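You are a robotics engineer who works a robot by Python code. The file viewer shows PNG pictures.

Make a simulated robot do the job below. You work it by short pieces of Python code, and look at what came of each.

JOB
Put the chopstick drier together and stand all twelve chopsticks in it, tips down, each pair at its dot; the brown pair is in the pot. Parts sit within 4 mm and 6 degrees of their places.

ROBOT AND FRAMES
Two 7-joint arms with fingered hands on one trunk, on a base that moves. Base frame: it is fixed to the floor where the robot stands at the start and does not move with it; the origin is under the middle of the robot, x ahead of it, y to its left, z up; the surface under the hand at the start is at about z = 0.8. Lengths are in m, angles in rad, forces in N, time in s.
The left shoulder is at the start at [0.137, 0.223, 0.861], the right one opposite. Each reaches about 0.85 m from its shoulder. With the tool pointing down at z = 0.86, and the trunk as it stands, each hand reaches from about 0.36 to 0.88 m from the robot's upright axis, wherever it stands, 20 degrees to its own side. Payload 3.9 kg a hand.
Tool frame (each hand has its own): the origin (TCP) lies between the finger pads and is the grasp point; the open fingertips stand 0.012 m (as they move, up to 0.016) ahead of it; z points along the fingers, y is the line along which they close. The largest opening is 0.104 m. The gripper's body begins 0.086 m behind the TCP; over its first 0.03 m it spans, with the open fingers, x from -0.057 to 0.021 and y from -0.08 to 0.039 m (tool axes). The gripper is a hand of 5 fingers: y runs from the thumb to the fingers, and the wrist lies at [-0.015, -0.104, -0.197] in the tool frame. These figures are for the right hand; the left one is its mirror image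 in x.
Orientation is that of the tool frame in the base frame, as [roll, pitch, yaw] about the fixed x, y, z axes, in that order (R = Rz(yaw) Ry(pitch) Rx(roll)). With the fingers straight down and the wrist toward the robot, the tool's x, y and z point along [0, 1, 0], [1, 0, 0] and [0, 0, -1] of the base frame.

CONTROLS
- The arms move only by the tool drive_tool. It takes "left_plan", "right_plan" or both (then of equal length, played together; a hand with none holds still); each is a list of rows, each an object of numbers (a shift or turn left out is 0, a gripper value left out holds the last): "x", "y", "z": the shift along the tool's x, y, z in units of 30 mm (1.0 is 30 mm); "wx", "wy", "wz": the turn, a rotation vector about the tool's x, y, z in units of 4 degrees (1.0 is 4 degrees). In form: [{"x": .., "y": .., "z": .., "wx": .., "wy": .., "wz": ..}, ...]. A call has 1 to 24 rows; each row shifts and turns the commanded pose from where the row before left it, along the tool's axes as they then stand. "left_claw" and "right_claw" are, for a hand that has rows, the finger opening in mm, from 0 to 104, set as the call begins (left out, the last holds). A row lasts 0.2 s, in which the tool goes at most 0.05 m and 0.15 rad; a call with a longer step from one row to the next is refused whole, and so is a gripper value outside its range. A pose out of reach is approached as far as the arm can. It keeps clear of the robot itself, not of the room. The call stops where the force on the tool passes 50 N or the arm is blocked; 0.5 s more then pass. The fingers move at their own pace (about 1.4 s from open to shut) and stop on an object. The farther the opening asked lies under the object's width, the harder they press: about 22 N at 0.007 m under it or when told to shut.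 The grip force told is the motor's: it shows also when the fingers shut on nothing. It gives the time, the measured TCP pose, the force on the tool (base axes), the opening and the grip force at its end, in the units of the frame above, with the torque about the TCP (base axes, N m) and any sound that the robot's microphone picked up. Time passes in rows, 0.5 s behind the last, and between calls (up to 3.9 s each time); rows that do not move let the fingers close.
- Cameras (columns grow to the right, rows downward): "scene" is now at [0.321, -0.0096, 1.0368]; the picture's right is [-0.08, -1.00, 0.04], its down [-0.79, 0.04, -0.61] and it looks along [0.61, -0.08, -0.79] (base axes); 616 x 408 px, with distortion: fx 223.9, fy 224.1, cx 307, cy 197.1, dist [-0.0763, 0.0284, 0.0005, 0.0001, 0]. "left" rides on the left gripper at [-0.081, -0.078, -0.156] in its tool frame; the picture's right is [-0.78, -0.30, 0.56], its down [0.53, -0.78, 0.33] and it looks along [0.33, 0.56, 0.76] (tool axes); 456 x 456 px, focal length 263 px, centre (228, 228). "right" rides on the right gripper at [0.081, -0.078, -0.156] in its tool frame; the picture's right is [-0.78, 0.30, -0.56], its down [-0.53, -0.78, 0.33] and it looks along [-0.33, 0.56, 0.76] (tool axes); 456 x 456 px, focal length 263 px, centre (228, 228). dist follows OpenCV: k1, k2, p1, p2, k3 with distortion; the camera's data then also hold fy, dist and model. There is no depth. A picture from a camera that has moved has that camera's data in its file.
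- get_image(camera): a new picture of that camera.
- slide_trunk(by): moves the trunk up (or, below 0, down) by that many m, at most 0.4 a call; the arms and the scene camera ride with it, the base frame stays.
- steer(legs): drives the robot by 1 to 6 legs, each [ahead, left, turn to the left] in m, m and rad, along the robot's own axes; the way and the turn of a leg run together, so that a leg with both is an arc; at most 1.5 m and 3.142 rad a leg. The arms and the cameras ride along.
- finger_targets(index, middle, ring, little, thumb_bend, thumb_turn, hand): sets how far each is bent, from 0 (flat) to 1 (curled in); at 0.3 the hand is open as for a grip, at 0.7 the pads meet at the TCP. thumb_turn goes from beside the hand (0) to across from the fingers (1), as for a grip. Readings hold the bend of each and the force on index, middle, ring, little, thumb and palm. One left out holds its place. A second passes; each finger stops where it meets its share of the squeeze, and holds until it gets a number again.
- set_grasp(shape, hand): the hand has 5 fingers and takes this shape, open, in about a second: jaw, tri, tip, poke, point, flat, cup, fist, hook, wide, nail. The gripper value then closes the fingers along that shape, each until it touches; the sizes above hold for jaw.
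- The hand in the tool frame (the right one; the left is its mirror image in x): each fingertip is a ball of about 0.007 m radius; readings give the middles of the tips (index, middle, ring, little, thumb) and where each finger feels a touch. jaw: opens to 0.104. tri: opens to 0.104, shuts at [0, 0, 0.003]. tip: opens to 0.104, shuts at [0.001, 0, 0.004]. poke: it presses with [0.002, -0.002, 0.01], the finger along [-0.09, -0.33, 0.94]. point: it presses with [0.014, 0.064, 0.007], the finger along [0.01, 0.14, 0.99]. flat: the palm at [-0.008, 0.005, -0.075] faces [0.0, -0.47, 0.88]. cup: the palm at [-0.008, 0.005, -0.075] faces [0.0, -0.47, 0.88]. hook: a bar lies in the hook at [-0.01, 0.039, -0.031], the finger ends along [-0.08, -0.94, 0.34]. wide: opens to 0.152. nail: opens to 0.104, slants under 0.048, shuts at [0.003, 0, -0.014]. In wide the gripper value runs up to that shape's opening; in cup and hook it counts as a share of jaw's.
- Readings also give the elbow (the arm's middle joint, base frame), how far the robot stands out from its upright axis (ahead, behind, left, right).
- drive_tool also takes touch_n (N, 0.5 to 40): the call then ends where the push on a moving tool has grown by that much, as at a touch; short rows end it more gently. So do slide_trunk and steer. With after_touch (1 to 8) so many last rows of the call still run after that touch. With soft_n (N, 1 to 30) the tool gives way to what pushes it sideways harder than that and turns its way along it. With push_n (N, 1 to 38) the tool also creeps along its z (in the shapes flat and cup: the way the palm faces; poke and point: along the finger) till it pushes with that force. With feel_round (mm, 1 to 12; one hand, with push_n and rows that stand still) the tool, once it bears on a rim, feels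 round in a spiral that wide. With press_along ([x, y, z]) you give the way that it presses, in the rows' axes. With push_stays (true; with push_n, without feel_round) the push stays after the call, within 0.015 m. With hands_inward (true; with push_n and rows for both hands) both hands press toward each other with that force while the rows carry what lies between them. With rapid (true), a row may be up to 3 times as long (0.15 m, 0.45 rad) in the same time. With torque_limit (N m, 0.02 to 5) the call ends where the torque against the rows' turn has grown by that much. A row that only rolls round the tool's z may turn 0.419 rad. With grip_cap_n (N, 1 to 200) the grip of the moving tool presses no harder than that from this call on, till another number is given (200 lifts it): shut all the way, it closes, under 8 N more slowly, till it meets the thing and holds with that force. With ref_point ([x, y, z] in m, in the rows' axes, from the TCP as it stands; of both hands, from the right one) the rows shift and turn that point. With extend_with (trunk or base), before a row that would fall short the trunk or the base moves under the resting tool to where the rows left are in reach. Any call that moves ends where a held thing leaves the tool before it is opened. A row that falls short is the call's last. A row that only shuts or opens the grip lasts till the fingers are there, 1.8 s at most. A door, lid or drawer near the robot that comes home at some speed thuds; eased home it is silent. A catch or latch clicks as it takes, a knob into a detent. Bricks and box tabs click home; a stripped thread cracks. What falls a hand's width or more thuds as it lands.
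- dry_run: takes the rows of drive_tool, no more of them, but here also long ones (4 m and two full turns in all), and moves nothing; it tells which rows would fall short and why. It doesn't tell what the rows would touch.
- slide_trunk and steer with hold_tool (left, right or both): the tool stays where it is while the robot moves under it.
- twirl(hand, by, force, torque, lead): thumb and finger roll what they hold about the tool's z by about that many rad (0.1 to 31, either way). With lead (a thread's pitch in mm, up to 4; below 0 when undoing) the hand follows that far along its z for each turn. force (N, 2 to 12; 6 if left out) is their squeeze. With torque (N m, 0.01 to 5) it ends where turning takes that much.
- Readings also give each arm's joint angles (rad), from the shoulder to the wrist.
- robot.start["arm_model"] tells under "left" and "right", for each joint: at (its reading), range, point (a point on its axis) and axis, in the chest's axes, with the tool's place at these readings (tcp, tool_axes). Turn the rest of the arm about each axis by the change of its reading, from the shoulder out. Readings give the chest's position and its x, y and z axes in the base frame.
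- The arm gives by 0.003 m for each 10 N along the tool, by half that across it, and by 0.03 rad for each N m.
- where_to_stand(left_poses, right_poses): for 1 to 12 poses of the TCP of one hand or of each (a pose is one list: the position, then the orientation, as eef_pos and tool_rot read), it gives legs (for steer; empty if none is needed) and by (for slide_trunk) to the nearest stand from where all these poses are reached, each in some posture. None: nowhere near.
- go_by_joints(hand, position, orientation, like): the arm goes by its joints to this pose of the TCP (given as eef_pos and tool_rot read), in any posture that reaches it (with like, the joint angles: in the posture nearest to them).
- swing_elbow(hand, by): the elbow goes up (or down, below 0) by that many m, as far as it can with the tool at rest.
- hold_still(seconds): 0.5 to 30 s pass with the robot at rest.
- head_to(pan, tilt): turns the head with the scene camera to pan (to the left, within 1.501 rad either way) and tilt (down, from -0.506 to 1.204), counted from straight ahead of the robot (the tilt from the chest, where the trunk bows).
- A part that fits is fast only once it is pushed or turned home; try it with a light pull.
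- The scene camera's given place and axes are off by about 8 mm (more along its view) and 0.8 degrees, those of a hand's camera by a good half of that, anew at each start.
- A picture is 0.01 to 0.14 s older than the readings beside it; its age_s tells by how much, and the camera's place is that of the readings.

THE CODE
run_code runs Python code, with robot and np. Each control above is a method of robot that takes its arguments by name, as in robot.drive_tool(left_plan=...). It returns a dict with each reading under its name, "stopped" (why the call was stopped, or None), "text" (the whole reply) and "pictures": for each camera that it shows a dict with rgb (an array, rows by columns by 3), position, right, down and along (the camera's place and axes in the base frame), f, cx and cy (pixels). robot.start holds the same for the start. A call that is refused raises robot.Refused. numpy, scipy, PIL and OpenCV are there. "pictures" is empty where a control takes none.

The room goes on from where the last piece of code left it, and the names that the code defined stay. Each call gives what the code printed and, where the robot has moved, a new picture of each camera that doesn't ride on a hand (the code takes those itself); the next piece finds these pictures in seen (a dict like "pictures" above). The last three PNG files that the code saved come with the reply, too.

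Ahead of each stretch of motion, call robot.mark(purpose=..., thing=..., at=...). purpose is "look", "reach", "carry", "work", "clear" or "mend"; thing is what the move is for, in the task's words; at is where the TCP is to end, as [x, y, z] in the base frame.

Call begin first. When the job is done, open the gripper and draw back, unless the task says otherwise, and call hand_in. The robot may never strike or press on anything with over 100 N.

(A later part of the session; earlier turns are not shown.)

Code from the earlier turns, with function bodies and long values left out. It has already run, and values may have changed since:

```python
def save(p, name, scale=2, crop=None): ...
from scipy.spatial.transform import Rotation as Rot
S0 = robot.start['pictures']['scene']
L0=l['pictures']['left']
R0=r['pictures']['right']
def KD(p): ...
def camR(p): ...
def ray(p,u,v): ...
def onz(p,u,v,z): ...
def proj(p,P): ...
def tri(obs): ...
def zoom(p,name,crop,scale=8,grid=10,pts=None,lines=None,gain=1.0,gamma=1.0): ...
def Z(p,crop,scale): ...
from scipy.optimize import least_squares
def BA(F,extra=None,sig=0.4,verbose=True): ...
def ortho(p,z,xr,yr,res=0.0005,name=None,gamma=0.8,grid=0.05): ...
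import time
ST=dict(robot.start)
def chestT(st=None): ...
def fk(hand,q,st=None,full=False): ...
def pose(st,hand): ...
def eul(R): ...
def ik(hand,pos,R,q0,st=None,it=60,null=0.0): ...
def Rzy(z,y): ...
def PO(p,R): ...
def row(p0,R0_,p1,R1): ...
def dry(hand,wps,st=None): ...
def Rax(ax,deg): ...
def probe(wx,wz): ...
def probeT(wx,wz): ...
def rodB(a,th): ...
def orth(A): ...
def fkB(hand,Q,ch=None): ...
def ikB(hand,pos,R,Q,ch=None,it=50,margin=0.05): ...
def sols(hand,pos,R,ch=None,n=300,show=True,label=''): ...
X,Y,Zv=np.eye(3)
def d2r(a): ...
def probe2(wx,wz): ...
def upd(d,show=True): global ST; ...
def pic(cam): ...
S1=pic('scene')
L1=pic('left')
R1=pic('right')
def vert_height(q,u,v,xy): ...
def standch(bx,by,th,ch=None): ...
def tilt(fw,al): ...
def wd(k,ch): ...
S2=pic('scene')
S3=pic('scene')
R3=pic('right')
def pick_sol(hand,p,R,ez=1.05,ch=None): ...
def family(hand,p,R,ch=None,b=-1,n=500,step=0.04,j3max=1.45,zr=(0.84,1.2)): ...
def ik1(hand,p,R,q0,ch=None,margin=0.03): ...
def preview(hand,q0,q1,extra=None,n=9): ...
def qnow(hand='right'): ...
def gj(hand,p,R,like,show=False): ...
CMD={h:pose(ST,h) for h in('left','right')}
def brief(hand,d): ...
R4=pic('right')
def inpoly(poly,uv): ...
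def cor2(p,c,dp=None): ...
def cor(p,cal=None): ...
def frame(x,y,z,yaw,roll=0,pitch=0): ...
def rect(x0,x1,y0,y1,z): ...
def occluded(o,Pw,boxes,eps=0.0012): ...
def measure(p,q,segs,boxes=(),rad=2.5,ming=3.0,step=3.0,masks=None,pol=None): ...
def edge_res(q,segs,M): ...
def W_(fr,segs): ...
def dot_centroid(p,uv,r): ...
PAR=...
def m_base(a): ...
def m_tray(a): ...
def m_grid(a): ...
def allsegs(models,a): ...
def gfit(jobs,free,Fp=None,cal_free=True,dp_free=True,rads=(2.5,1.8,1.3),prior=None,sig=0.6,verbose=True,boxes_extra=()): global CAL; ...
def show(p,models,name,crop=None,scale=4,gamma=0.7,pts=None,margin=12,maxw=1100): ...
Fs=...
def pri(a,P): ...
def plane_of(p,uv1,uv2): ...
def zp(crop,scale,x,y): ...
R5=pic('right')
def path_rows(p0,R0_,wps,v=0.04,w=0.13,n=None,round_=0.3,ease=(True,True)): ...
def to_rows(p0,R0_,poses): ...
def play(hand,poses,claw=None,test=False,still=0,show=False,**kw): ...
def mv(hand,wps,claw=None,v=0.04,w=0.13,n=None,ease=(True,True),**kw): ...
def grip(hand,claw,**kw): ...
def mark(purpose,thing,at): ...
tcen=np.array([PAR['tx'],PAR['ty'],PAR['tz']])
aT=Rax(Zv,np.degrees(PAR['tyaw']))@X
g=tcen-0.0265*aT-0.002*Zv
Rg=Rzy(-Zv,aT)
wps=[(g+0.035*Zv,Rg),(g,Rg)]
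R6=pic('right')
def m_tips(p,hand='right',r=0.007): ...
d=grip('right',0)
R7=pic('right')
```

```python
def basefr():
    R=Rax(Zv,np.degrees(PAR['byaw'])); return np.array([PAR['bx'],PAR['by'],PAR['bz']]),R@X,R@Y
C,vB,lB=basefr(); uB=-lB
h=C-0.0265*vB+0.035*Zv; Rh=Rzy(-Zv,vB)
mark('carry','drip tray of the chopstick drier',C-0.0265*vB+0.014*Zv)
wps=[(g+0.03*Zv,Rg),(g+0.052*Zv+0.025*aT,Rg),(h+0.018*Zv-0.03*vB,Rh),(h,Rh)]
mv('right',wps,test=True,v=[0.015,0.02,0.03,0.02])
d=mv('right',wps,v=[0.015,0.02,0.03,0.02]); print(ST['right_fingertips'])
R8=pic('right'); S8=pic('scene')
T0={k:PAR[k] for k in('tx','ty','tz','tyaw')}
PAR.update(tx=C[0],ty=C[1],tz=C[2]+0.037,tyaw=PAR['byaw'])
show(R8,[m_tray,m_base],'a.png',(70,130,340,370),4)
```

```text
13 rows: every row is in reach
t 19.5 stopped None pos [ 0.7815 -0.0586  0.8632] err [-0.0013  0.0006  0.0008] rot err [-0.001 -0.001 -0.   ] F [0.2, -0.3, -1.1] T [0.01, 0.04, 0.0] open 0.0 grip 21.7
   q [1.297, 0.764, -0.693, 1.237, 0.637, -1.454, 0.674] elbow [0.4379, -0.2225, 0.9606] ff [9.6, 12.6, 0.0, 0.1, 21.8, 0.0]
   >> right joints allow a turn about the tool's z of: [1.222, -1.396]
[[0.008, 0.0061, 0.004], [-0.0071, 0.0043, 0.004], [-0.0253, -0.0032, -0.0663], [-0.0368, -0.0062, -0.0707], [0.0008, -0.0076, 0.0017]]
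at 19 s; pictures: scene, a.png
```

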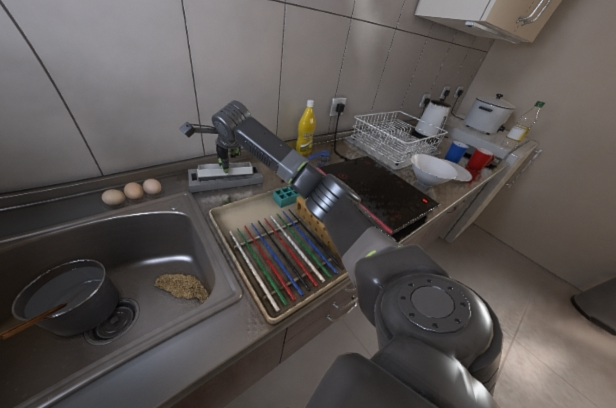

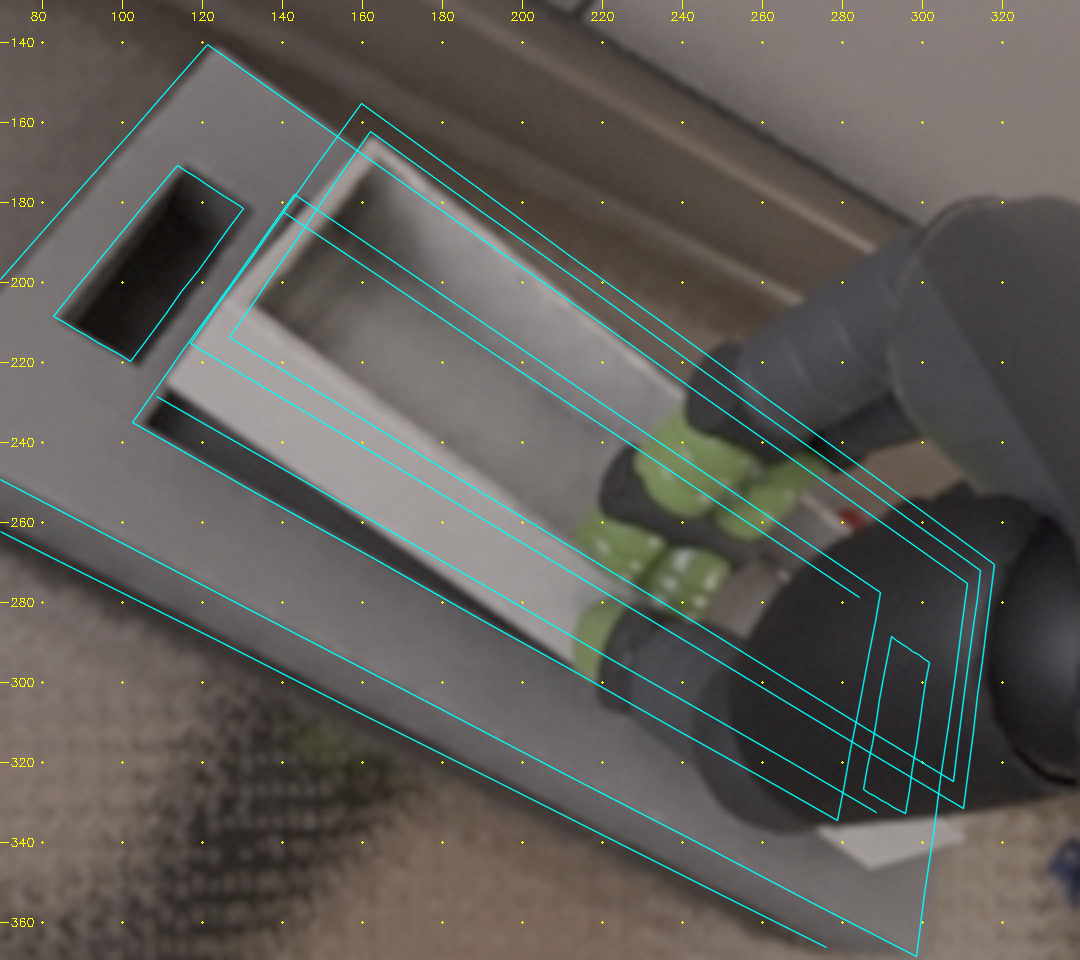

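```python
HM_CLOSED=[(208,262),(218,238),(240,213),(300,178),(345,176),(456,245),(456,456),(405,456),(352,385),(335,335),(265,340),(240,325),(218,312),(208,298)]
for p in (R7,R8): p['masks']=[HM_CLOSED]
PAR.update(troll=0.0,tpitch=0.0,tL=0.169,tW=0.056,tT=0.003)
def m_tray(a):
    fr=frame(a['tx'],a['ty'],a['tz'],a['tyaw'],a['troll'],a['tpitch']); W,L=a['tW']/2,a['tL']/2; T=a['tT'];H=a['tH']
    s=rect(-W,W,-L,L,0)+rect(-W+T,W-T,-L+T,L-T,0)+[((-W,-L,-H),(-W,L,-H)),((-W,L,-H),(-W,L,0)),((-W,-L,-H),(-W,-L,0))]
    return W_(fr,s),[(fr,(-W,-L,-H),(W,L,0))]
def pnp(names,locs,obs,extra=None):
    x0=np.array([PAR[k] for k in names])
    def res(x):
        a=dict(PAR); a.update(zip(names,x)); Pw=locs(a); r=[proj(cor(p),Pw[i])[0]-[u,v] for i,(p,u,v) in obs]
        return np.concatenate(r+[(x-x0)/np.array([0.3 if any(s in k for s in('yaw','roll','pitch')) else 0.02 for k in names])]+([np.array(extra(a))] if extra else []))
    s=least_squares(res,x0,x_scale=0.001); PAR.update(zip(names,s.x)); print(dict(zip(names,s.x.round(4).tolist())),'res',s.fun[:2*len(obs)].round(1))
def tray_c(a):
    fr=frame(a['tx'],a['ty'],a['tz'],a['tyaw'],a['troll'],a['tpitch']); W,L=a['tW']/2,a['tL']/2;H=a['tH']
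    return W_(fr,[(W,L,0),(-W,L,0),(-W,L,-H),(-W,-L,-H),(-W,-L,0)])
r8=Z(R8,(70,130),4)
TN=['tx','ty','tz','tyaw','troll','tpitch']
pnp(TN,tray_c,[(0,r8(372,137)),(1,r8(218,297)),(2,r8(165,383)),(3,r8(870,869)),(4,r8(966,838))])
gfit([(R8,[m_tray,m_base]),(S8,[m_tray,m_base])],TN,cal_free=False,rads=(3,2,1.5))
show(R8,[m_tray,m_base],'a.png',(70,130,340,370),4); show(S8,[m_tray,m_base],'b.png')
print(np.degrees([PAR['tyaw']-PAR['byaw'],PAR['troll'],PAR['tpitch']]))
```

```text
{'tx': 0.8084, 'ty': -0.0627, 'tz': 0.8595, 'tyaw': -0.1736, 'troll': -0.015, 'tpitch': 0.2458} res [-0.3  0.1  0.3  0.5 -0.3 -0.7  0.5 -0.2 -0.3  0.3]
tx=0.8080(0.2) ty=-0.0615(0.1) tz=0.8585(0.4) tyaw=-0.1631(3.4) troll=-0.0005(4.6) tpitch=0.2447(4.8)
edges n/median|r| [(269, 0.31), (185, 0.2)]
dp [[0.2, 1.1, -0.8, 1.7, 1.3, 0.9], [0.3, -0.1, -0.0, -0.1, 0.1, -0.0]]
[-4.7988 -0.0301 14.0187]
at 19 s; pictures: a.png, b.png
```

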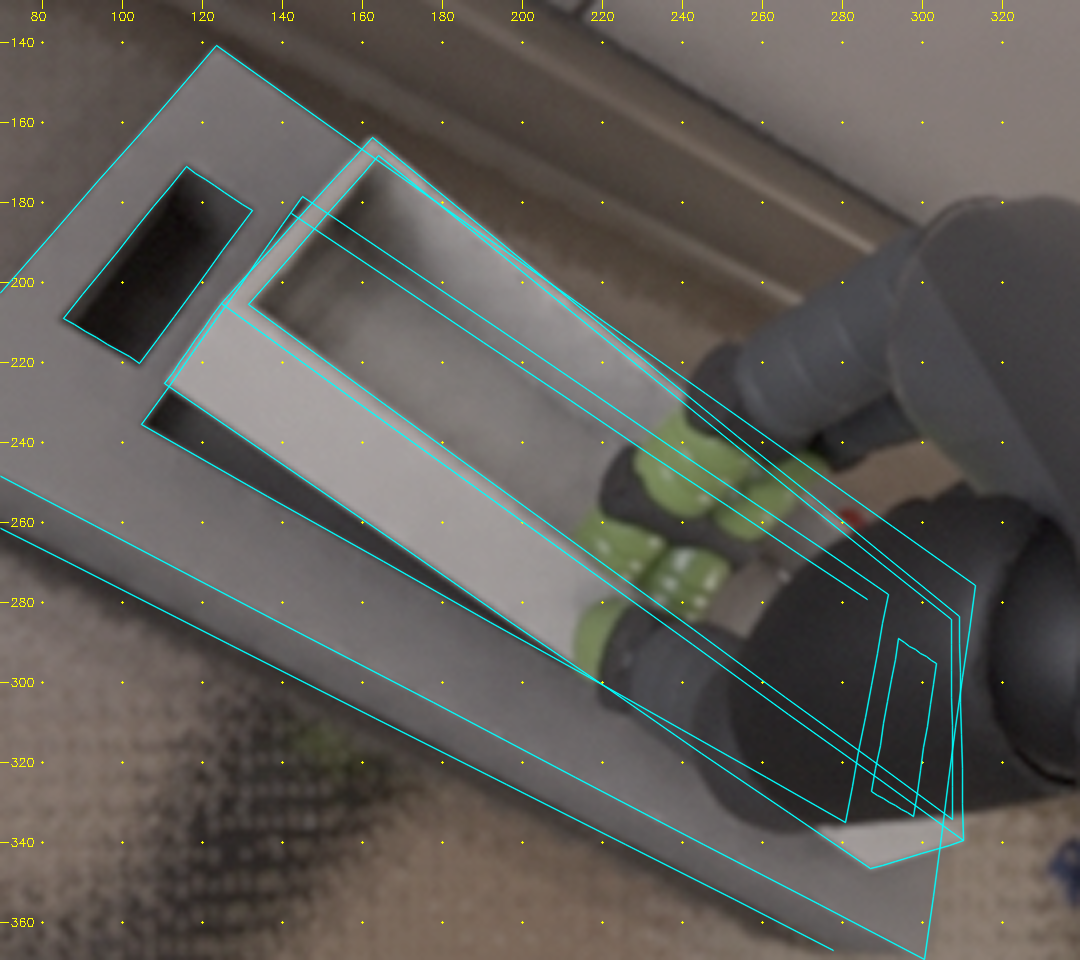

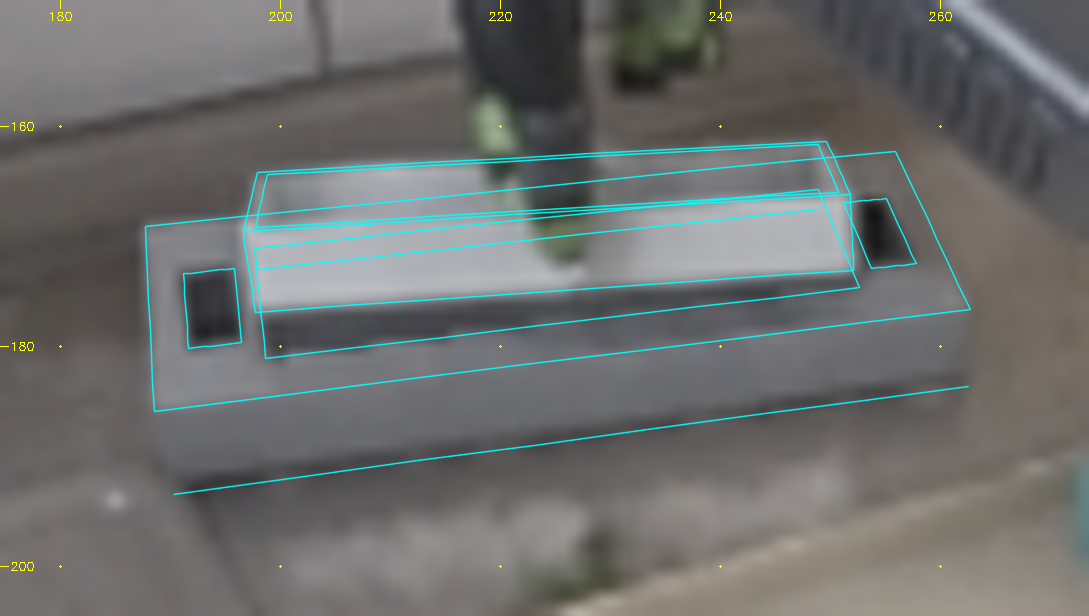

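```python
def retarget(hand,fr_now,fr_goal):
    Rn,tn=fr_now; Rg_,tg=fr_goal; dR=Rg_@Rn.T; p,R=CMD[hand]
    return tg+dR@(p-tn),dR@R
def trayfr(a=None): a=a or PAR; return frame(a['tx'],a['ty'],a['tz'],a['tyaw'],a['troll'],a['tpitch'])
goal=frame(C[0],C[1],C[2]+0.027,PAR['byaw'])
p1,R1_=retarget('right',trayfr(),goal); print(p1)
d=mv('right',[(p1,R1_)],n=4,v=0.01,w=0.08)
R9=pic('right'); R9['masks']=[HM_CLOSED]; S9=pic('scene')
PAR.update(tx=C[0],ty=C[1],tz=C[2]+0.027,tyaw=PAR['byaw'],troll=0,tpitch=0)
gfit([(R9,[m_tray,m_base]),(S9,[m_tray,m_base])],TN,cal_free=False,rads=(4,2.5,1.5))
show(R9,[m_tray,m_base],'a.png',(70,130,340,370),4)
print(trayfr()[1]-C,np.degrees([PAR['tyaw']-PAR['byaw'],PAR['troll'],PAR['tpitch']]))
```

```text
[ 0.7838 -0.0611  0.852 ]
t 20.6 stopped None pos [ 0.7838 -0.061   0.8516] err [-0.      0.0001 -0.0004] rot err [-0.     0.002 -0.002] F [-0.3, 0.6, -0.2] T [0.02, 0.0, 0.05] open 0.0 grip 22.3
   q [1.126, 0.873, -0.684, 1.466, 0.506, -1.243, 0.766] elbow [0.4116, -0.2655, 0.934] ff [10.0, 11.0, 0.0, 0.0, 21.1, 0.0]
   >> right joints allow a turn about the tool's z of: [1.745, -1.745]
tx=0.8037(0.4) ty=-0.0605(0.2) tz=0.8592(0.4) tyaw=-0.0259(4.8) troll=0.0413(5.9) tpitch=0.0212(6.1)
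edges n/median|r| [(225, 0.29), (179, 0.33)]
dp [[0.1, 1.1, -1.7, 0.8, 0.8, 1.4], [-0.2, 0.2, 0.0, 0.4, 0.2, -0.1]]
[-0.0056  0.0008  0.0318] [3.0652 2.3662 1.2121]
at 21 s; pictures: scene, a.png
```

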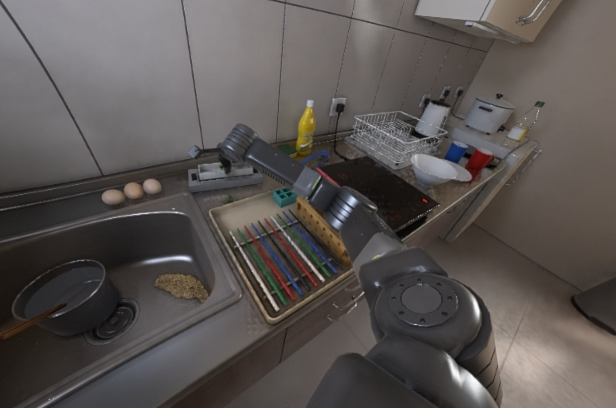

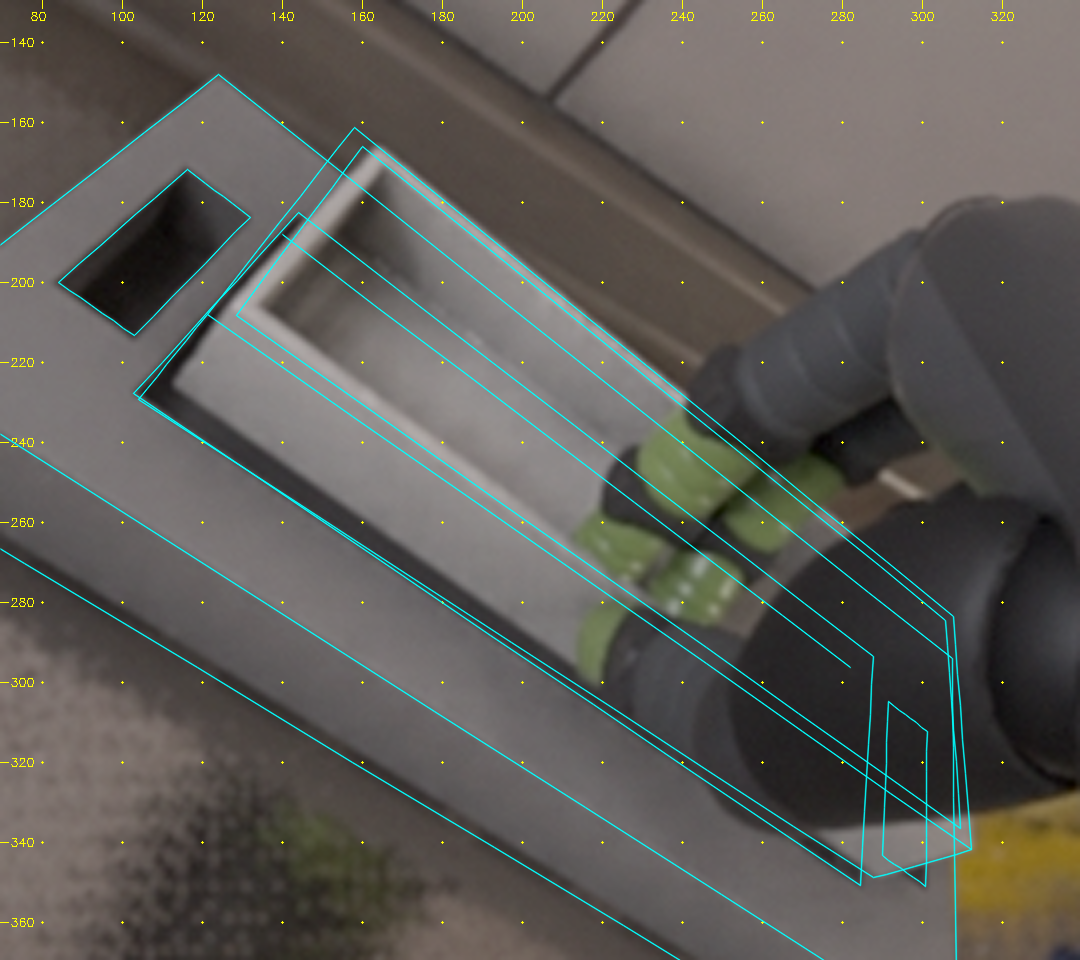

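```python
r9=Z(R9,(70,130),4)
pnp(TN,tray_c,[(0,r9(378,145)),(1,r9(224,299)),(2,r9(172,385)),(3,r9(876,876)),(4,r9(971,846))])
gfit([(R9,[m_tray,m_base]),(S9,[m_tray,m_base])],TN,cal_free=False,rads=(1.5,1.3))
show(R9,[m_tray,m_base],'a.png',(90,150,330,360),4)
print(trayfr()[1]-C,np.degrees([PAR['tyaw']-PAR['byaw'],PAR['troll'],PAR['tpitch']]))
```

```text
{'tx': 0.8111, 'ty': -0.0633, 'tz': 0.8537, 'tyaw': -0.1075, 'troll': -0.0257, 'tpitch': 0.0063} res [-0.2  0.   0.3  0.5 -0.2 -0.6  0.4  0.  -0.2  0. ]
tx=0.8106(0.3) ty=-0.0638(0.1) tz=0.8540(0.3) tyaw=-0.1000(3.7) troll=-0.0171(4.5) tpitch=0.0097(4.8)
edges n/median|r| [(255, 0.19), (175, 0.29)]
dp [[0.0, 1.1, -1.6, 1.1, 0.6, 1.3], [0.1, -0.1, -0.1, -0.4, 0.4, -0.0]]
[ 0.0013 -0.0025  0.0266] [-1.1841 -0.9792  0.5569]
at 21 s; pictures: a.png
```

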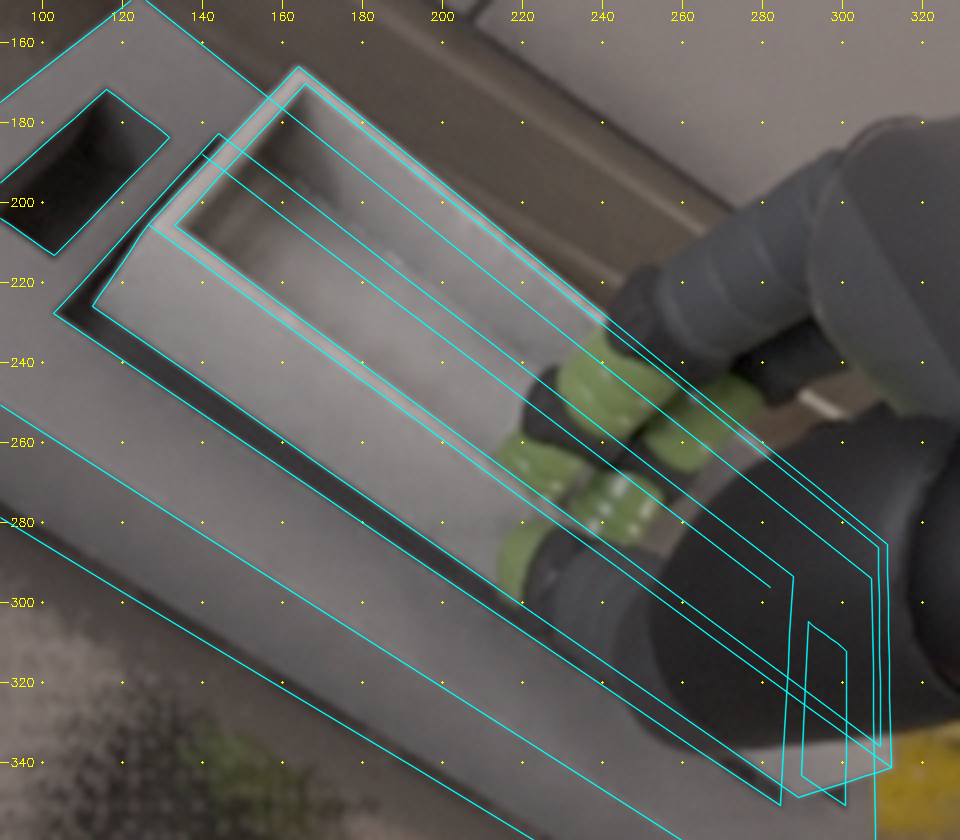

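```python
p1,R1_=retarget('right',trayfr(),frame(C[0],C[1],C[2]+0.0262,PAR['byaw']))
poses=[(p1,R1_),(p1-0.001*Zv,R1_)]+[(p1-(0.001+0.003*i)*Zv,R1_) for i in range(1,5)]
z0=ST['right_eef_pos'][2]
d=play('right',poses,touch_n=3); print('sank',z0-ST['right_eef_pos'][2])
R10=pic('right'); R10['masks']=[HM_CLOSED]; S10=pic('scene')
PAR.update(tx=C[0],ty=C[1],tz=C[2]+0.0164,tyaw=PAR['byaw'],troll=0,tpitch=0)
gfit([(R10,[m_base])],[],cal_free=False,rads=(2.5,1.5))
show(R10,[m_tray,m_base],'a.png',(80,150,330,360),4)
```

```text
t 22.5 stopped stopped in row 6 (right hand): the force on the tool changed by as much as was asked; the commanded pose now lies on the row's line, as far along as the tool got pos [ 0.7827 -0.0595  0.842 ] err [ 0.0002 -0.0004  0.0036] rot err [-0.001 -0.     0.002] F [0.1, 0.4, -0.2] T [0.03, 0.03, 0.01] open 0.0 grip 22.0
   q [1.086, 0.881, -0.674, 1.48, 0.504, -1.192, 0.775] elbow [0.4069, -0.2672, 0.9262] ff [9.9, 11.4, 0.0, 0.0, 20.7, 0.0]
   >> right joints allow a turn about the tool's z of: [1.92, -1.745]
   >> stopped in row 6 (right hand): the force on the tool changed by as much as was asked; the commanded pose now lies on the row's line, as far along as the tool got
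sank 0.009600000000000053

edges n/median|r| [(171, 0.32)]
dp [[0.8, 0.0, -0.9, -0.4, 1.1, 1.6]]
at 22 s; pictures: scene, a.png
```

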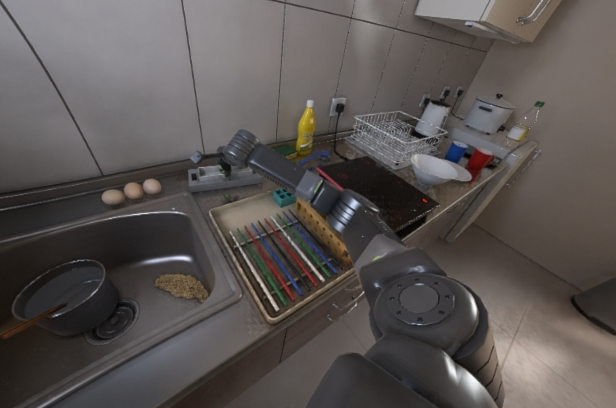

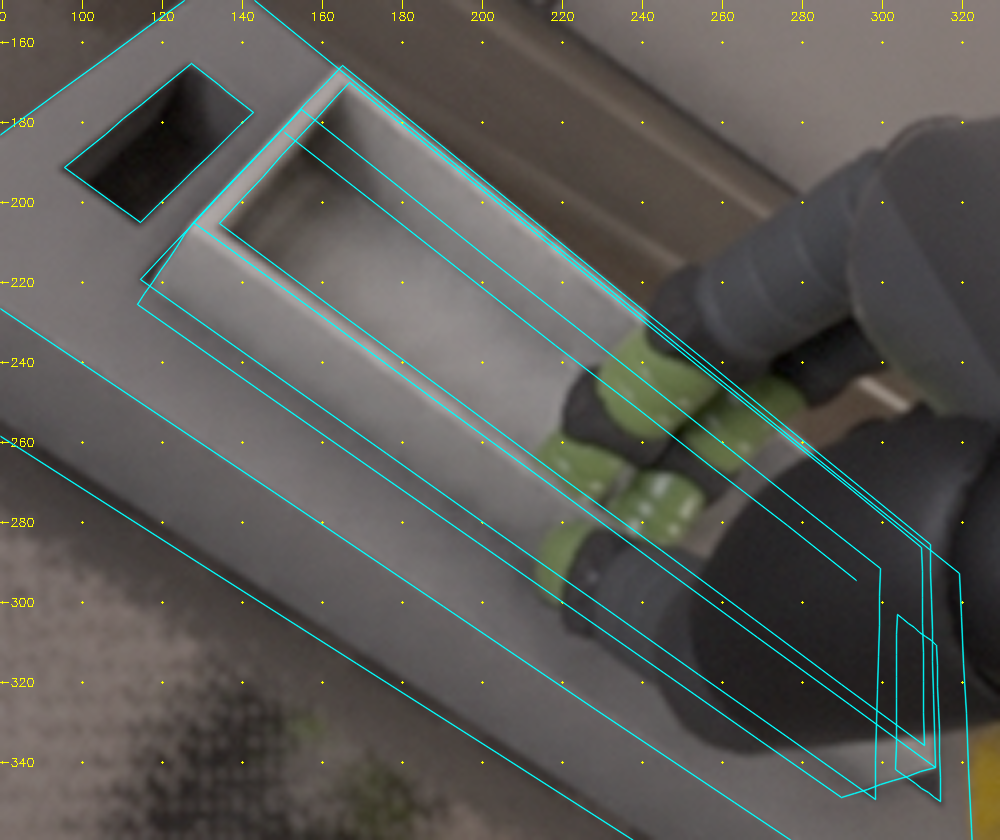

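```python
p,R=CMD['right']
mark('clear','drip tray of the chopstick drier',p+0.04*Zv)
poses=[(p,R)]+path_rows(p,R,[(p+0.04*Zv-0.004*vB,R)],v=0.016,ease=(True,False))
d=play('right',poses,claw=14)
R11=pic('right')
gcen=np.array([PAR['gx'],PAR['gy'],PAR['gz']]); Rg=Rzy(-Zv,aT)
mark('reach','tip grid of the chopstick drier',gcen)
p,R=CMD['right']
wps=[(p+np.array([-0.04,-0.05,0.025]),R),(gcen+0.06*Zv,Rg)]
mv('right',wps,test=True,v=0.035)
d=mv('right',wps,v=0.035,claw=62); print(ST['right_fingertips'])
R12=pic('right'); S12=pic('scene')
show(R12,[m_grid],'a.png',(60,130,330,400),4); show(R11,[m_tray,m_base],'b.png',(90,160,330,380),4)
```

```text
t 24.8 stopped None pos [ 0.7778 -0.0597  0.8809] err [-0.0009 -0.0005 -0.0011] rot err [0. 0. 0.] F [-0.2, -1.3, 0.1] T [-0.01, 0.0, 0.0] open 0.0148 grip 0.0
   q [1.15, 0.887, -0.654, 1.51, 0.539, -1.279, 0.742] elbow [0.4141, -0.267, 0.9442] ff [0.1, 0.0, 0.0, 0.0, 0.1, 0.0]
   >> right joints allow a turn about the tool's z of: [1.92, -1.745]
10 rows: every row is in reach
t 27.1 stopped None pos [ 0.6462 -0.2576  0.8952] err [ 0.0009 -0.0007 -0.0009] rot err [ 0.003 -0.002 -0.006] F [1.5, -0.7, 0.0] T [-0.01, 0.04, 0.0] open 0.0596 grip 0.1
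   q [0.768, 1.71, -0.562, 1.74, 1.421, -0.993, 0.463] elbow [0.2705, -0.4215, 1.0876] ff [0.1, 0.0, 0.0, 0.0, 0.1, 0.1]
   >> right joints allow a turn about the tool's z of: [1.222, -1.745]
[[0.0089, 0.0379, 0.0028], [-0.0094, 0.0377, 0.0043], [-0.0254, -0.0059, -0.0555], [-0.0369, -0.0074, -0.0626], [-0.0003, -0.0384, 0.003]]
at 27 s; pictures: scene, a.png, b.png
```

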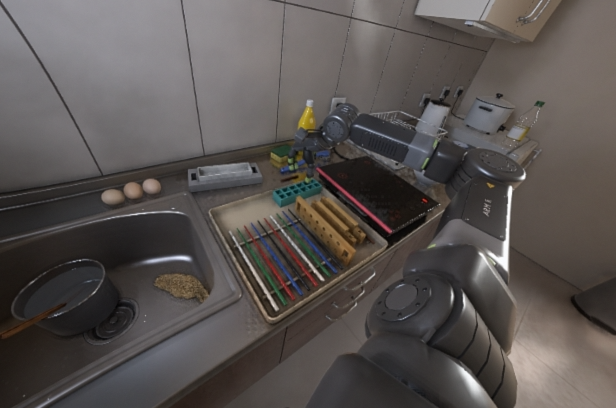

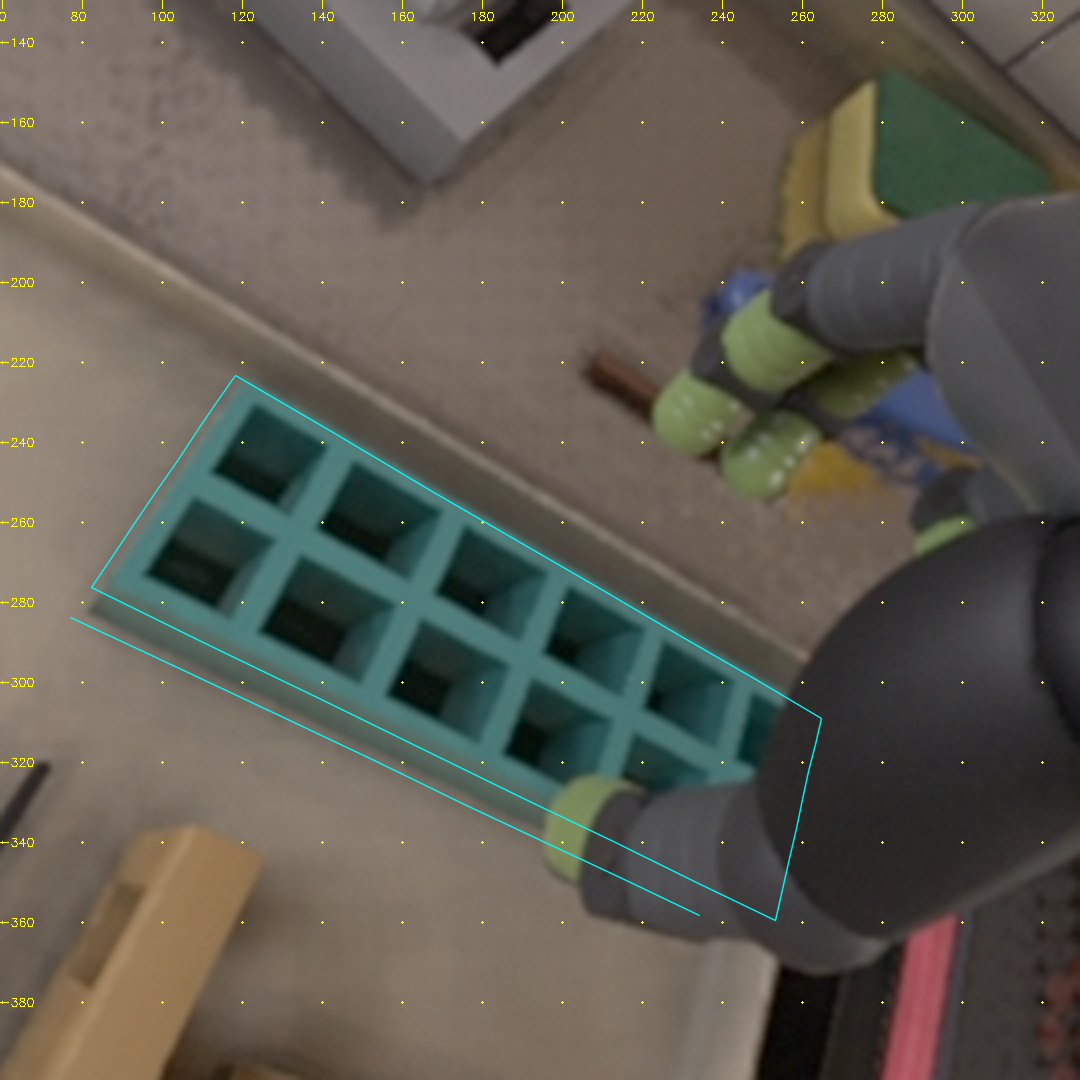

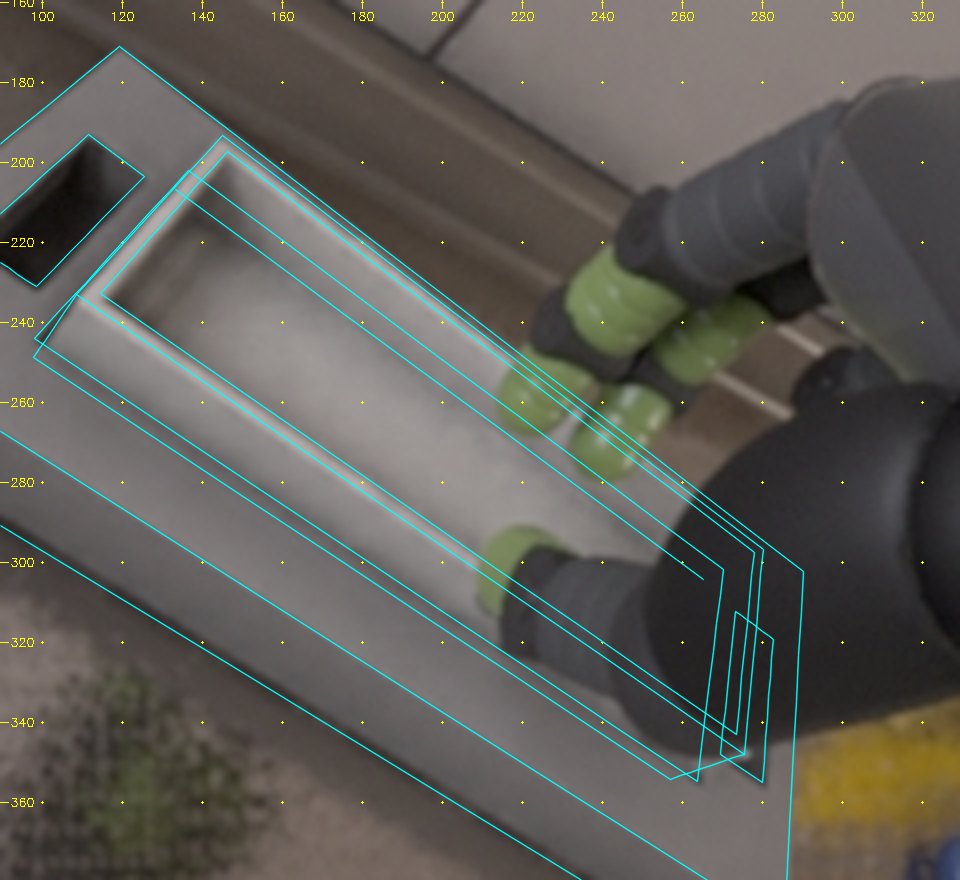

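```python
_measure=measure
CURPOL={}
def allsegs(models,a):
    ss=[m(a)[0] for m in models]
    CURPOL['p']=np.concatenate([np.array(getattr(m,'pol',[0]*len(s))) for m,s in zip(models,ss)])
    return np.concatenate(ss)
def measure(p,q,segs,boxes=(),rad=2.5,**kw):
    pol=CURPOL.get('p'); 
    return _measure(p,q,segs,boxes,rad,pol=pol if pol is not None and len(pol)==len(segs) else None,**kw)
m_base.pol=[-1,-1,-1,-1]+[1]*12+[0,0]
m_tray.pol=[-1]*4+[1]*4+[0,0,0]
PAR.update(groll=0.,gpitch=0.,gL=0.161,gW=0.048,gP=0.028,gT=0.0035,gO=0.003)
def gridfr(a=None): a=a or PAR; return frame(a['gx'],a['gy'],a['gz'],a['gyaw'],a['groll'],a['gpitch'])
def m_grid(a):
    fr=gridfr(a); W,L=a['gW']/2,a['gL']/2; H=a['gH']
    s=rect(-W,W,-L,L,0)+[((-W,-L,-H),(-W,L,-H))]
    for i in range(6):
        y0=max((i-3)*a['gP']+a['gT']/2,-L+a['gO']); y1=min((i-2)*a['gP']-a['gT']/2,L-a['gO'])
        s+=rect(-W+a['gO'],-a['gT']/2,y0,y1,0)+rect(a['gT']/2,W-a['gO'],y0,y1,0)
    return W_(fr,s),[(fr,(-W,-L,-H),(W,L,0))]
m_grid.pol=[0]*5+[1]*48
R12['masks']=[[(220,230),(240,205),(300,178),(345,176),(456,245),(456,456),(405,456),(352,385),(335,335),(270,375),(205,362),(193,340),(200,322),(245,322),(255,280),(285,255),(245,257)]]
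gfit([(R12,[m_grid,m_base]),(R0,[m_grid,m_base]),(R1,[m_grid,m_base]),(S0,[m_grid,m_base]),(R4,[m_grid,m_base])],['gx','gy','gz','gyaw','gL','gW','gH','gP','gT','gO'],cal_free=False,rads=(2.5,1.8,1.3))
gfit([(R11,[m_tray,m_base]),(S12,[m_tray,m_base]),(R12,[m_tray,m_base])],['tx','ty','tz','tyaw'],cal_free=False,rads=(1.8,1.3))
print(trayfr()[1]-C)
show(R12,[m_grid],'a.png',(70,210,270,360),5)
```

```text
gx=0.6452(0.3) gy=-0.2576(0.2) gz=0.8363(0.4) gyaw=0.1435(1.1) gL=0.1616(0.4) gW=0.0487(0.2) gH=0.0310(0.3) gP=0.0281(0.1) gT=0.0059(0.1) gO=0.0043(0.1)
edges n/median|r| [(460, 0.15), (403, 0.21), (395, 0.27), (369, 0.13), (339, 0.14)]
dp [[-0.4, -0.5, -1.9, -1.8, 2.1, -0.2], [0.1, 0.2, 0.1, -0.2, 0.6, 0.7], [-0.3, -0.3, 0.5, -0.2, -0.6, 0.4], [-0.1, -0.2, 0.2, 0.3, 0.8, 0.0], [-0.0, 0.5, -0.7, -0.2, 0.5, -0.2]]
tx=0.8091(0.5) ty=-0.0614(0.1) tz=0.8432(0.5) tyaw=-0.0717(2.0)
edges n/median|r| [(210, 0.23), (143, 0.32), (203, 0.24)]
dp [[0.4, 0.3, -0.3, 1.2, -0.6, 0.2], [0.2, -0.2, 0.1, -0.5, -0.0, -0.4], [-0.7, -0.6, -1.3, -1.3, 3.1, -0.1]]
[-0.0002 -0.0001  0.0158]
at 27 s; pictures: a.png
```

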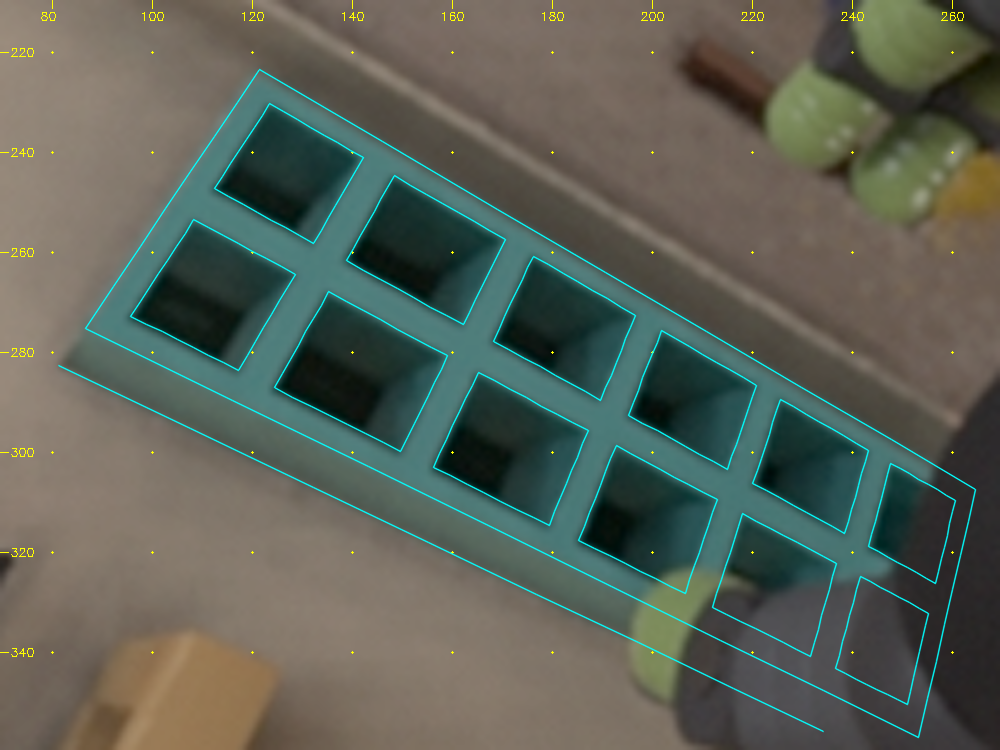

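```python
PAR.update({'o'+k:v for k,v in T0.items()})
def m_tray0(a):
    b=dict(a); b.update(tx=a['otx'],ty=a['oty'],tz=a['otz'],tyaw=a['otyaw'],troll=0,tpitch=0); return m_tray(b)
m_tray0.pol=m_tray.pol
HM_SEMI=[(212,250),(220,228),(240,205),(300,178),(345,176),(456,245),(456,456),(405,456),(352,385),(335,335),(265,355),(215,335),(203,305),(212,290),(250,295),(235,278)]
R6['masks']=[HM_SEMI]; R11['masks']=[HM_SEMI]
ms0=[m_base,m_tray0,m_grid]
def m_base_s(a):
    s,b=m_base(a); return s[[0,1,2,3]+list(range(8,16))],b
m_base_s.pol=[-1]*4+[1]*8
t0=time.time()
P1=gfit([(S0,ms0),(S1,ms0),(S2,ms0),(S3,ms0),(L0,ms0),(L1,ms0),(R0,ms0),(R1,ms0),(R3,ms0),(R4,ms0),(R6,[m_tray0,m_base]),(R11,[m_base_s,m_tray]),(R12,[m_base_s,m_tray,m_grid])],
  ['bx','by','bz','byaw','bL','bW','rL','rW','so','sw','sl','otx','oty','otz','otyaw','tL','tW','tT','tH','gx','gy','gz','gyaw','gL','gW','gP','tx','ty','tz','tyaw'],Fs,prior=pri,rads=(1.6,))
print(time.time()-t0)
for k in ['blue','red','tip1','tip10','end1','end10','p1_hole','p2_hole']: print(k,P1[k])
```

```text
bx=0.8087(1.5) by=-0.0614(1.7) bz=0.8277(1.9) byaw=-0.0797(2.2) bL=0.2324(0.4) bW=0.0967(0.3) rL=0.1720(0.4) rW=0.0589(0.2) so=0.0992(0.2) sw=0.0145(0.1) sl=0.0401(0.3) otx=0.6185(1.4) oty=-0.0768(1.5) otz=0.8280(1.9) otyaw=0.1432(2.1) tL=0.1696(0.3) tW=0.0567(0.1) tT=0.0037(0.1) tH=0.0238(0.2) gx=0.6447(1.4) gy=-0.2573(1.6) gz=0.8365(1.9) gyaw=0.1427(2.2) gL=0.1614(0.4) gW=0.0487(0.1) gP=0.0280(0.1) tx=0.8093(1.6) ty=-0.0614(1.7) tz=0.8427(2.0) tyaw=-0.0712(2.8)
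{'scene': array([-0.0011,  0.0033, -0.0091,  0.0064,  0.0085,  0.0016]), 'left': array([ 0.0002,  0.0026,  0.0021, -0.0087, -0.0017,  0.0051]), 'right': array([-0.0016, -0.0024,  0.0036,  0.0004, -0.0011, -0.0004])} sd right [0.0013 0.0015 0.0018 0.0015 0.0014 0.0017]
edges n/median|r| [(525, 0.15), (352, 0.23), (483, 0.11), (325, 0.24), (315, 0.13), (315, 0.1), (567, 0.23), (559, 0.33), (363, 0.34), (484, 0.15), (281, 0.17), (197, 0.15), (521, 0.15)]
dp [[-0.1, 0.0, -0.1, 0.1, 0.5, -0.5], [-0.2, 0.1, 0.3, -1.0, 0.3, 0.0], [-0.5, -0.4, 0.2, 1.3, 0.2, -1.0], [0.6, -0.3, -0.0, -0.9, 0.1, 0.1], [-0.2, -0.1, -0.1, 0.5, 0.9, 0.0], [0.0, 0.3, -0.1, 0.6, 0.3, 0.2], [0.1, 0.4, -0.4, 0.1, -0.6, 0.1], [0.2, -0.4, 0.9, 0.1, -0.0, -0.1], [0.8, -0.1, -0.4, 0.2, -1.4, -0.0], [-0.2, 0.1, -0.0, 0.8, 0.3, 0.1], [-0.3, 0.3, 0.8, 0.5, -0.4, 1.3], [0.2, 0.4, 0.2, 0.5, -0.4, -0.4], [-0.5, -0.3, -1.3, -1.7, 2.6, -0.7]]
28.310718059539795
blue [0.8536 0.0054 0.8279]
red [ 0.8425 -0.1344  0.8279]
tip1 [ 0.5561 -0.0148  0.819 ]
tip10 [ 0.5817 -0.1935  0.819 ]
end1 [ 0.3193 -0.0498  0.8183]
end10 [ 0.3453 -0.228   0.8183]
p1_hole [ 0.402  -0.285   0.8497]
p2_hole [ 0.4074 -0.3212  0.849 ]
at 27 s; pictures: none, as the robot has not moved
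```

```python
C,vB,lB=basefr(); uB=-lB
gcen=np.array([PAR['gx'],PAR['gy'],PAR['gz']]); G0={k:PAR[k] for k in('gx','gy','gz','gyaw')}
g=gcen-0.0012*Zv-0.0015*aT
d=mv('right',[(g+0.02*Zv,Rg),(g,Rg)],v=[0.016,0.009]); 
R13=pic('right')
if d['stopped'] is None and abs(ST['right_force'][2])<3:
    d=grip('right',40)
R14=pic('right'); show(R14,[m_grid],'a.png',(80,140,330,370),4)
```

```text
t 28.9 stopped None pos [ 0.6428 -0.2575  0.8361] err [-0.0004  0.      0.0008] rot err [ 0.003 -0.002 -0.006] F [-0.5, -0.5, -0.1] T [0.0, -0.01, -0.02] open 0.0596 grip 0.1
   q [0.703, 1.714, -0.695, 1.763, 1.342, -0.808, 0.543] elbow [0.2752, -0.4211, 1.086] ff [0.0, 0.0, 0.0, 0.0, 0.0, 0.0]
   >> right joints allow a turn about the tool's z of: [2.967, -1.92]
t 30.2 stopped None pos [ 0.6428 -0.2576  0.8357] err [-0.0004 -0.0001  0.0004] rot err [ 0.003 -0.    -0.006] F [0.5, 0.2, -0.4] T [0.01, -0.02, 0.01] open 0.0416 grip 10.4
   q [0.703, 1.714, -0.696, 1.763, 1.342, -0.808, 0.543] elbow [0.2752, -0.4211, 1.086] ff [7.0, 6.5, 0.1, 0.0, 13.2, 0.1]
   >> right joints allow a turn about the tool's z of: [2.967, -1.92]
   tips [[0.0084, 0.0265, 0.004], [-0.0085, 0.0269, 0.005], [-0.025, -0.007, -0.0602], [-0.0363, -0.0084, -0.0653], [0.0003, -0.0299, 0.0028]]
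at 30 s; pictures: scene, a.png
```

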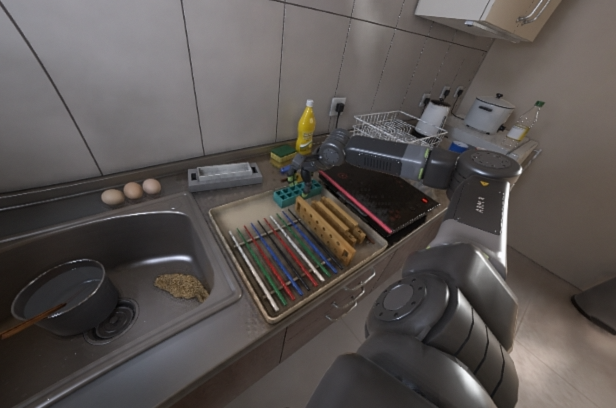

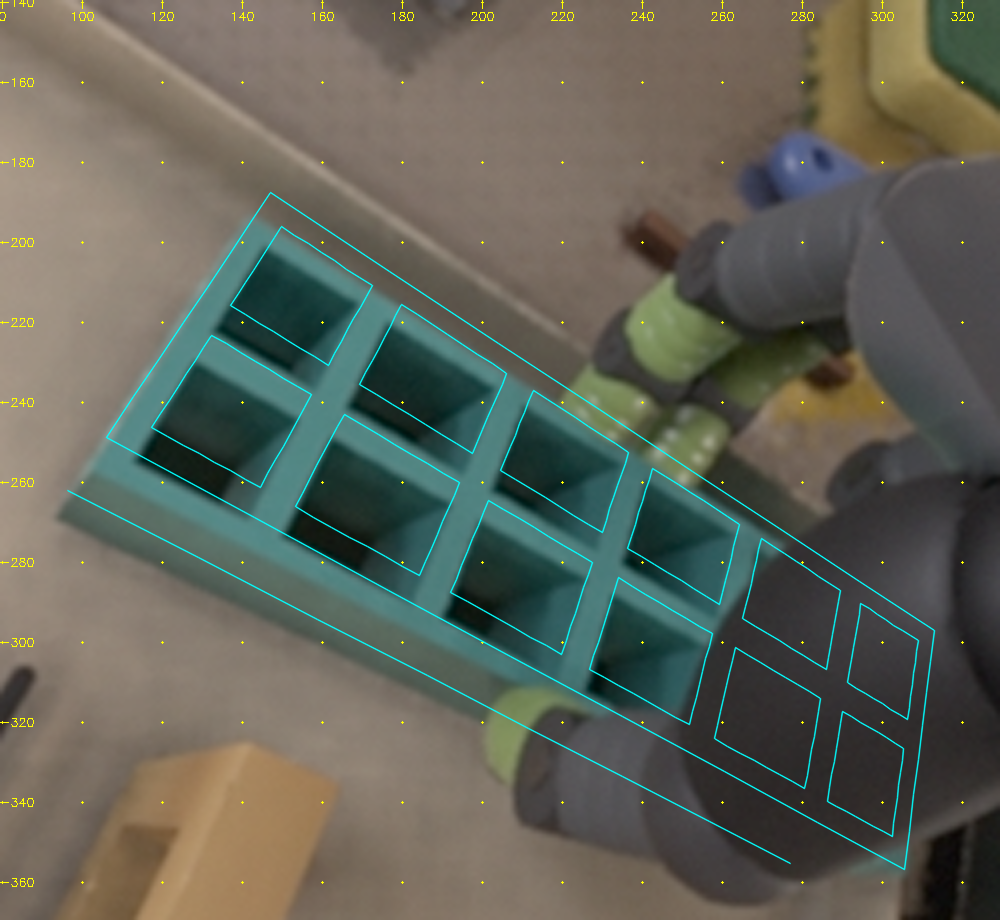

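```python
GN=['gx','gy','gz','gyaw','groll','gpitch']
HM_G=[(218,235),(235,210),(300,178),(345,176),(456,245),(456,456),(405,456),(352,385),(335,335),(270,368),(208,350),(198,325),(205,308),(250,312),(262,280),(285,262),(245,265)]
R14['masks']=[HM_G]
PAR['gx']-=0.004
gfit([(R14,[m_grid])],GN,cal_free=False,dp_free=False,rads=(3,2,1.3))
tfr=trayfr()
p1,R1_=retarget('right',gridfr(),frame(PAR['tx'],PAR['ty'],PAR['tz']+0.038,PAR['tyaw']))
mark('carry','tip grid of the chopstick drier',p1-0.027*Zv)
wps=[(g+0.035*Zv,Rg),(g+0.06*Zv+np.array([0.02,0.02,0]),Rg),(p1+0.014*Zv+np.array([-0.02,-0.03,0]),R1_),(p1,R1_)]
t=mv('right',wps,test=True,v=[0.015,0.022,0.033,0.018]); print(p1)
```

```text
gx=0.6413(0.1) gy=-0.2579(0.1) gz=0.8365(0.2) gyaw=0.1685(1.9) groll=0.0022(3.9) gpitch=-0.0113(3.7)
edges n/median|r| [(316, 0.24)]
15 rows: every row is in reach
[ 0.8111 -0.0616  0.8795]
at 30 s; pictures: scene
```

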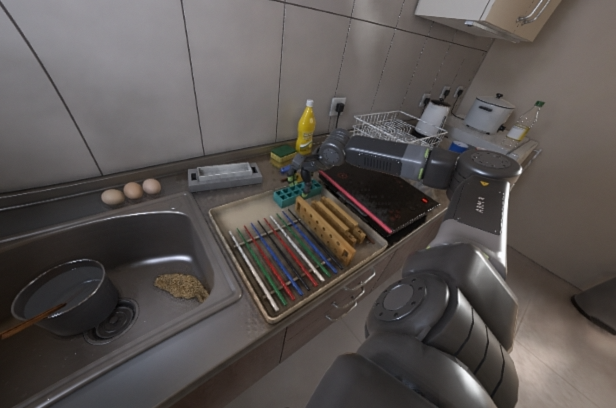

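```python
d=mv('right',wps,v=[0.015,0.022,0.033,0.018],claw=37); print(ST['right_fingertips'])
R15=pic('right'); R15['masks']=[HM_G]; S15=pic('scene')
PAR.update(gx=PAR['tx'],gy=PAR['ty'],gz=PAR['tz']+0.038,gyaw=PAR['tyaw'],groll=0,gpitch=0)
show(R15,[m_grid,m_tray,m_base_s],'a.png',(60,150,330,380),4)
```

```text
t 33.6 stopped None pos [ 0.8114 -0.0619  0.8804] err [ 0.0003 -0.0003  0.0009] rot err [ 0.003  0.004 -0.003] F [0.6, 0.1, -2.2] T [0.0, 0.0, 0.04] open 0.0409 grip 12.3
   q [1.408, 0.684, -0.691, 1.025, 0.606, -1.431, 0.581] elbow [0.4539, -0.1939, 0.9754] ff [6.0, 4.9, 0.1, 0.1, 11.1, 0.1]
   >> right joints allow a turn about the tool's z of: [0.873, -1.047]
[[0.0084, 0.0265, 0.004], [-0.0086, 0.0265, 0.0038], [-0.0246, -0.0041, -0.0661], [-0.0371, -0.0058, -0.0701], [0.0003, -0.0299, 0.0028]]
at 34 s; pictures: scene, a.png
```

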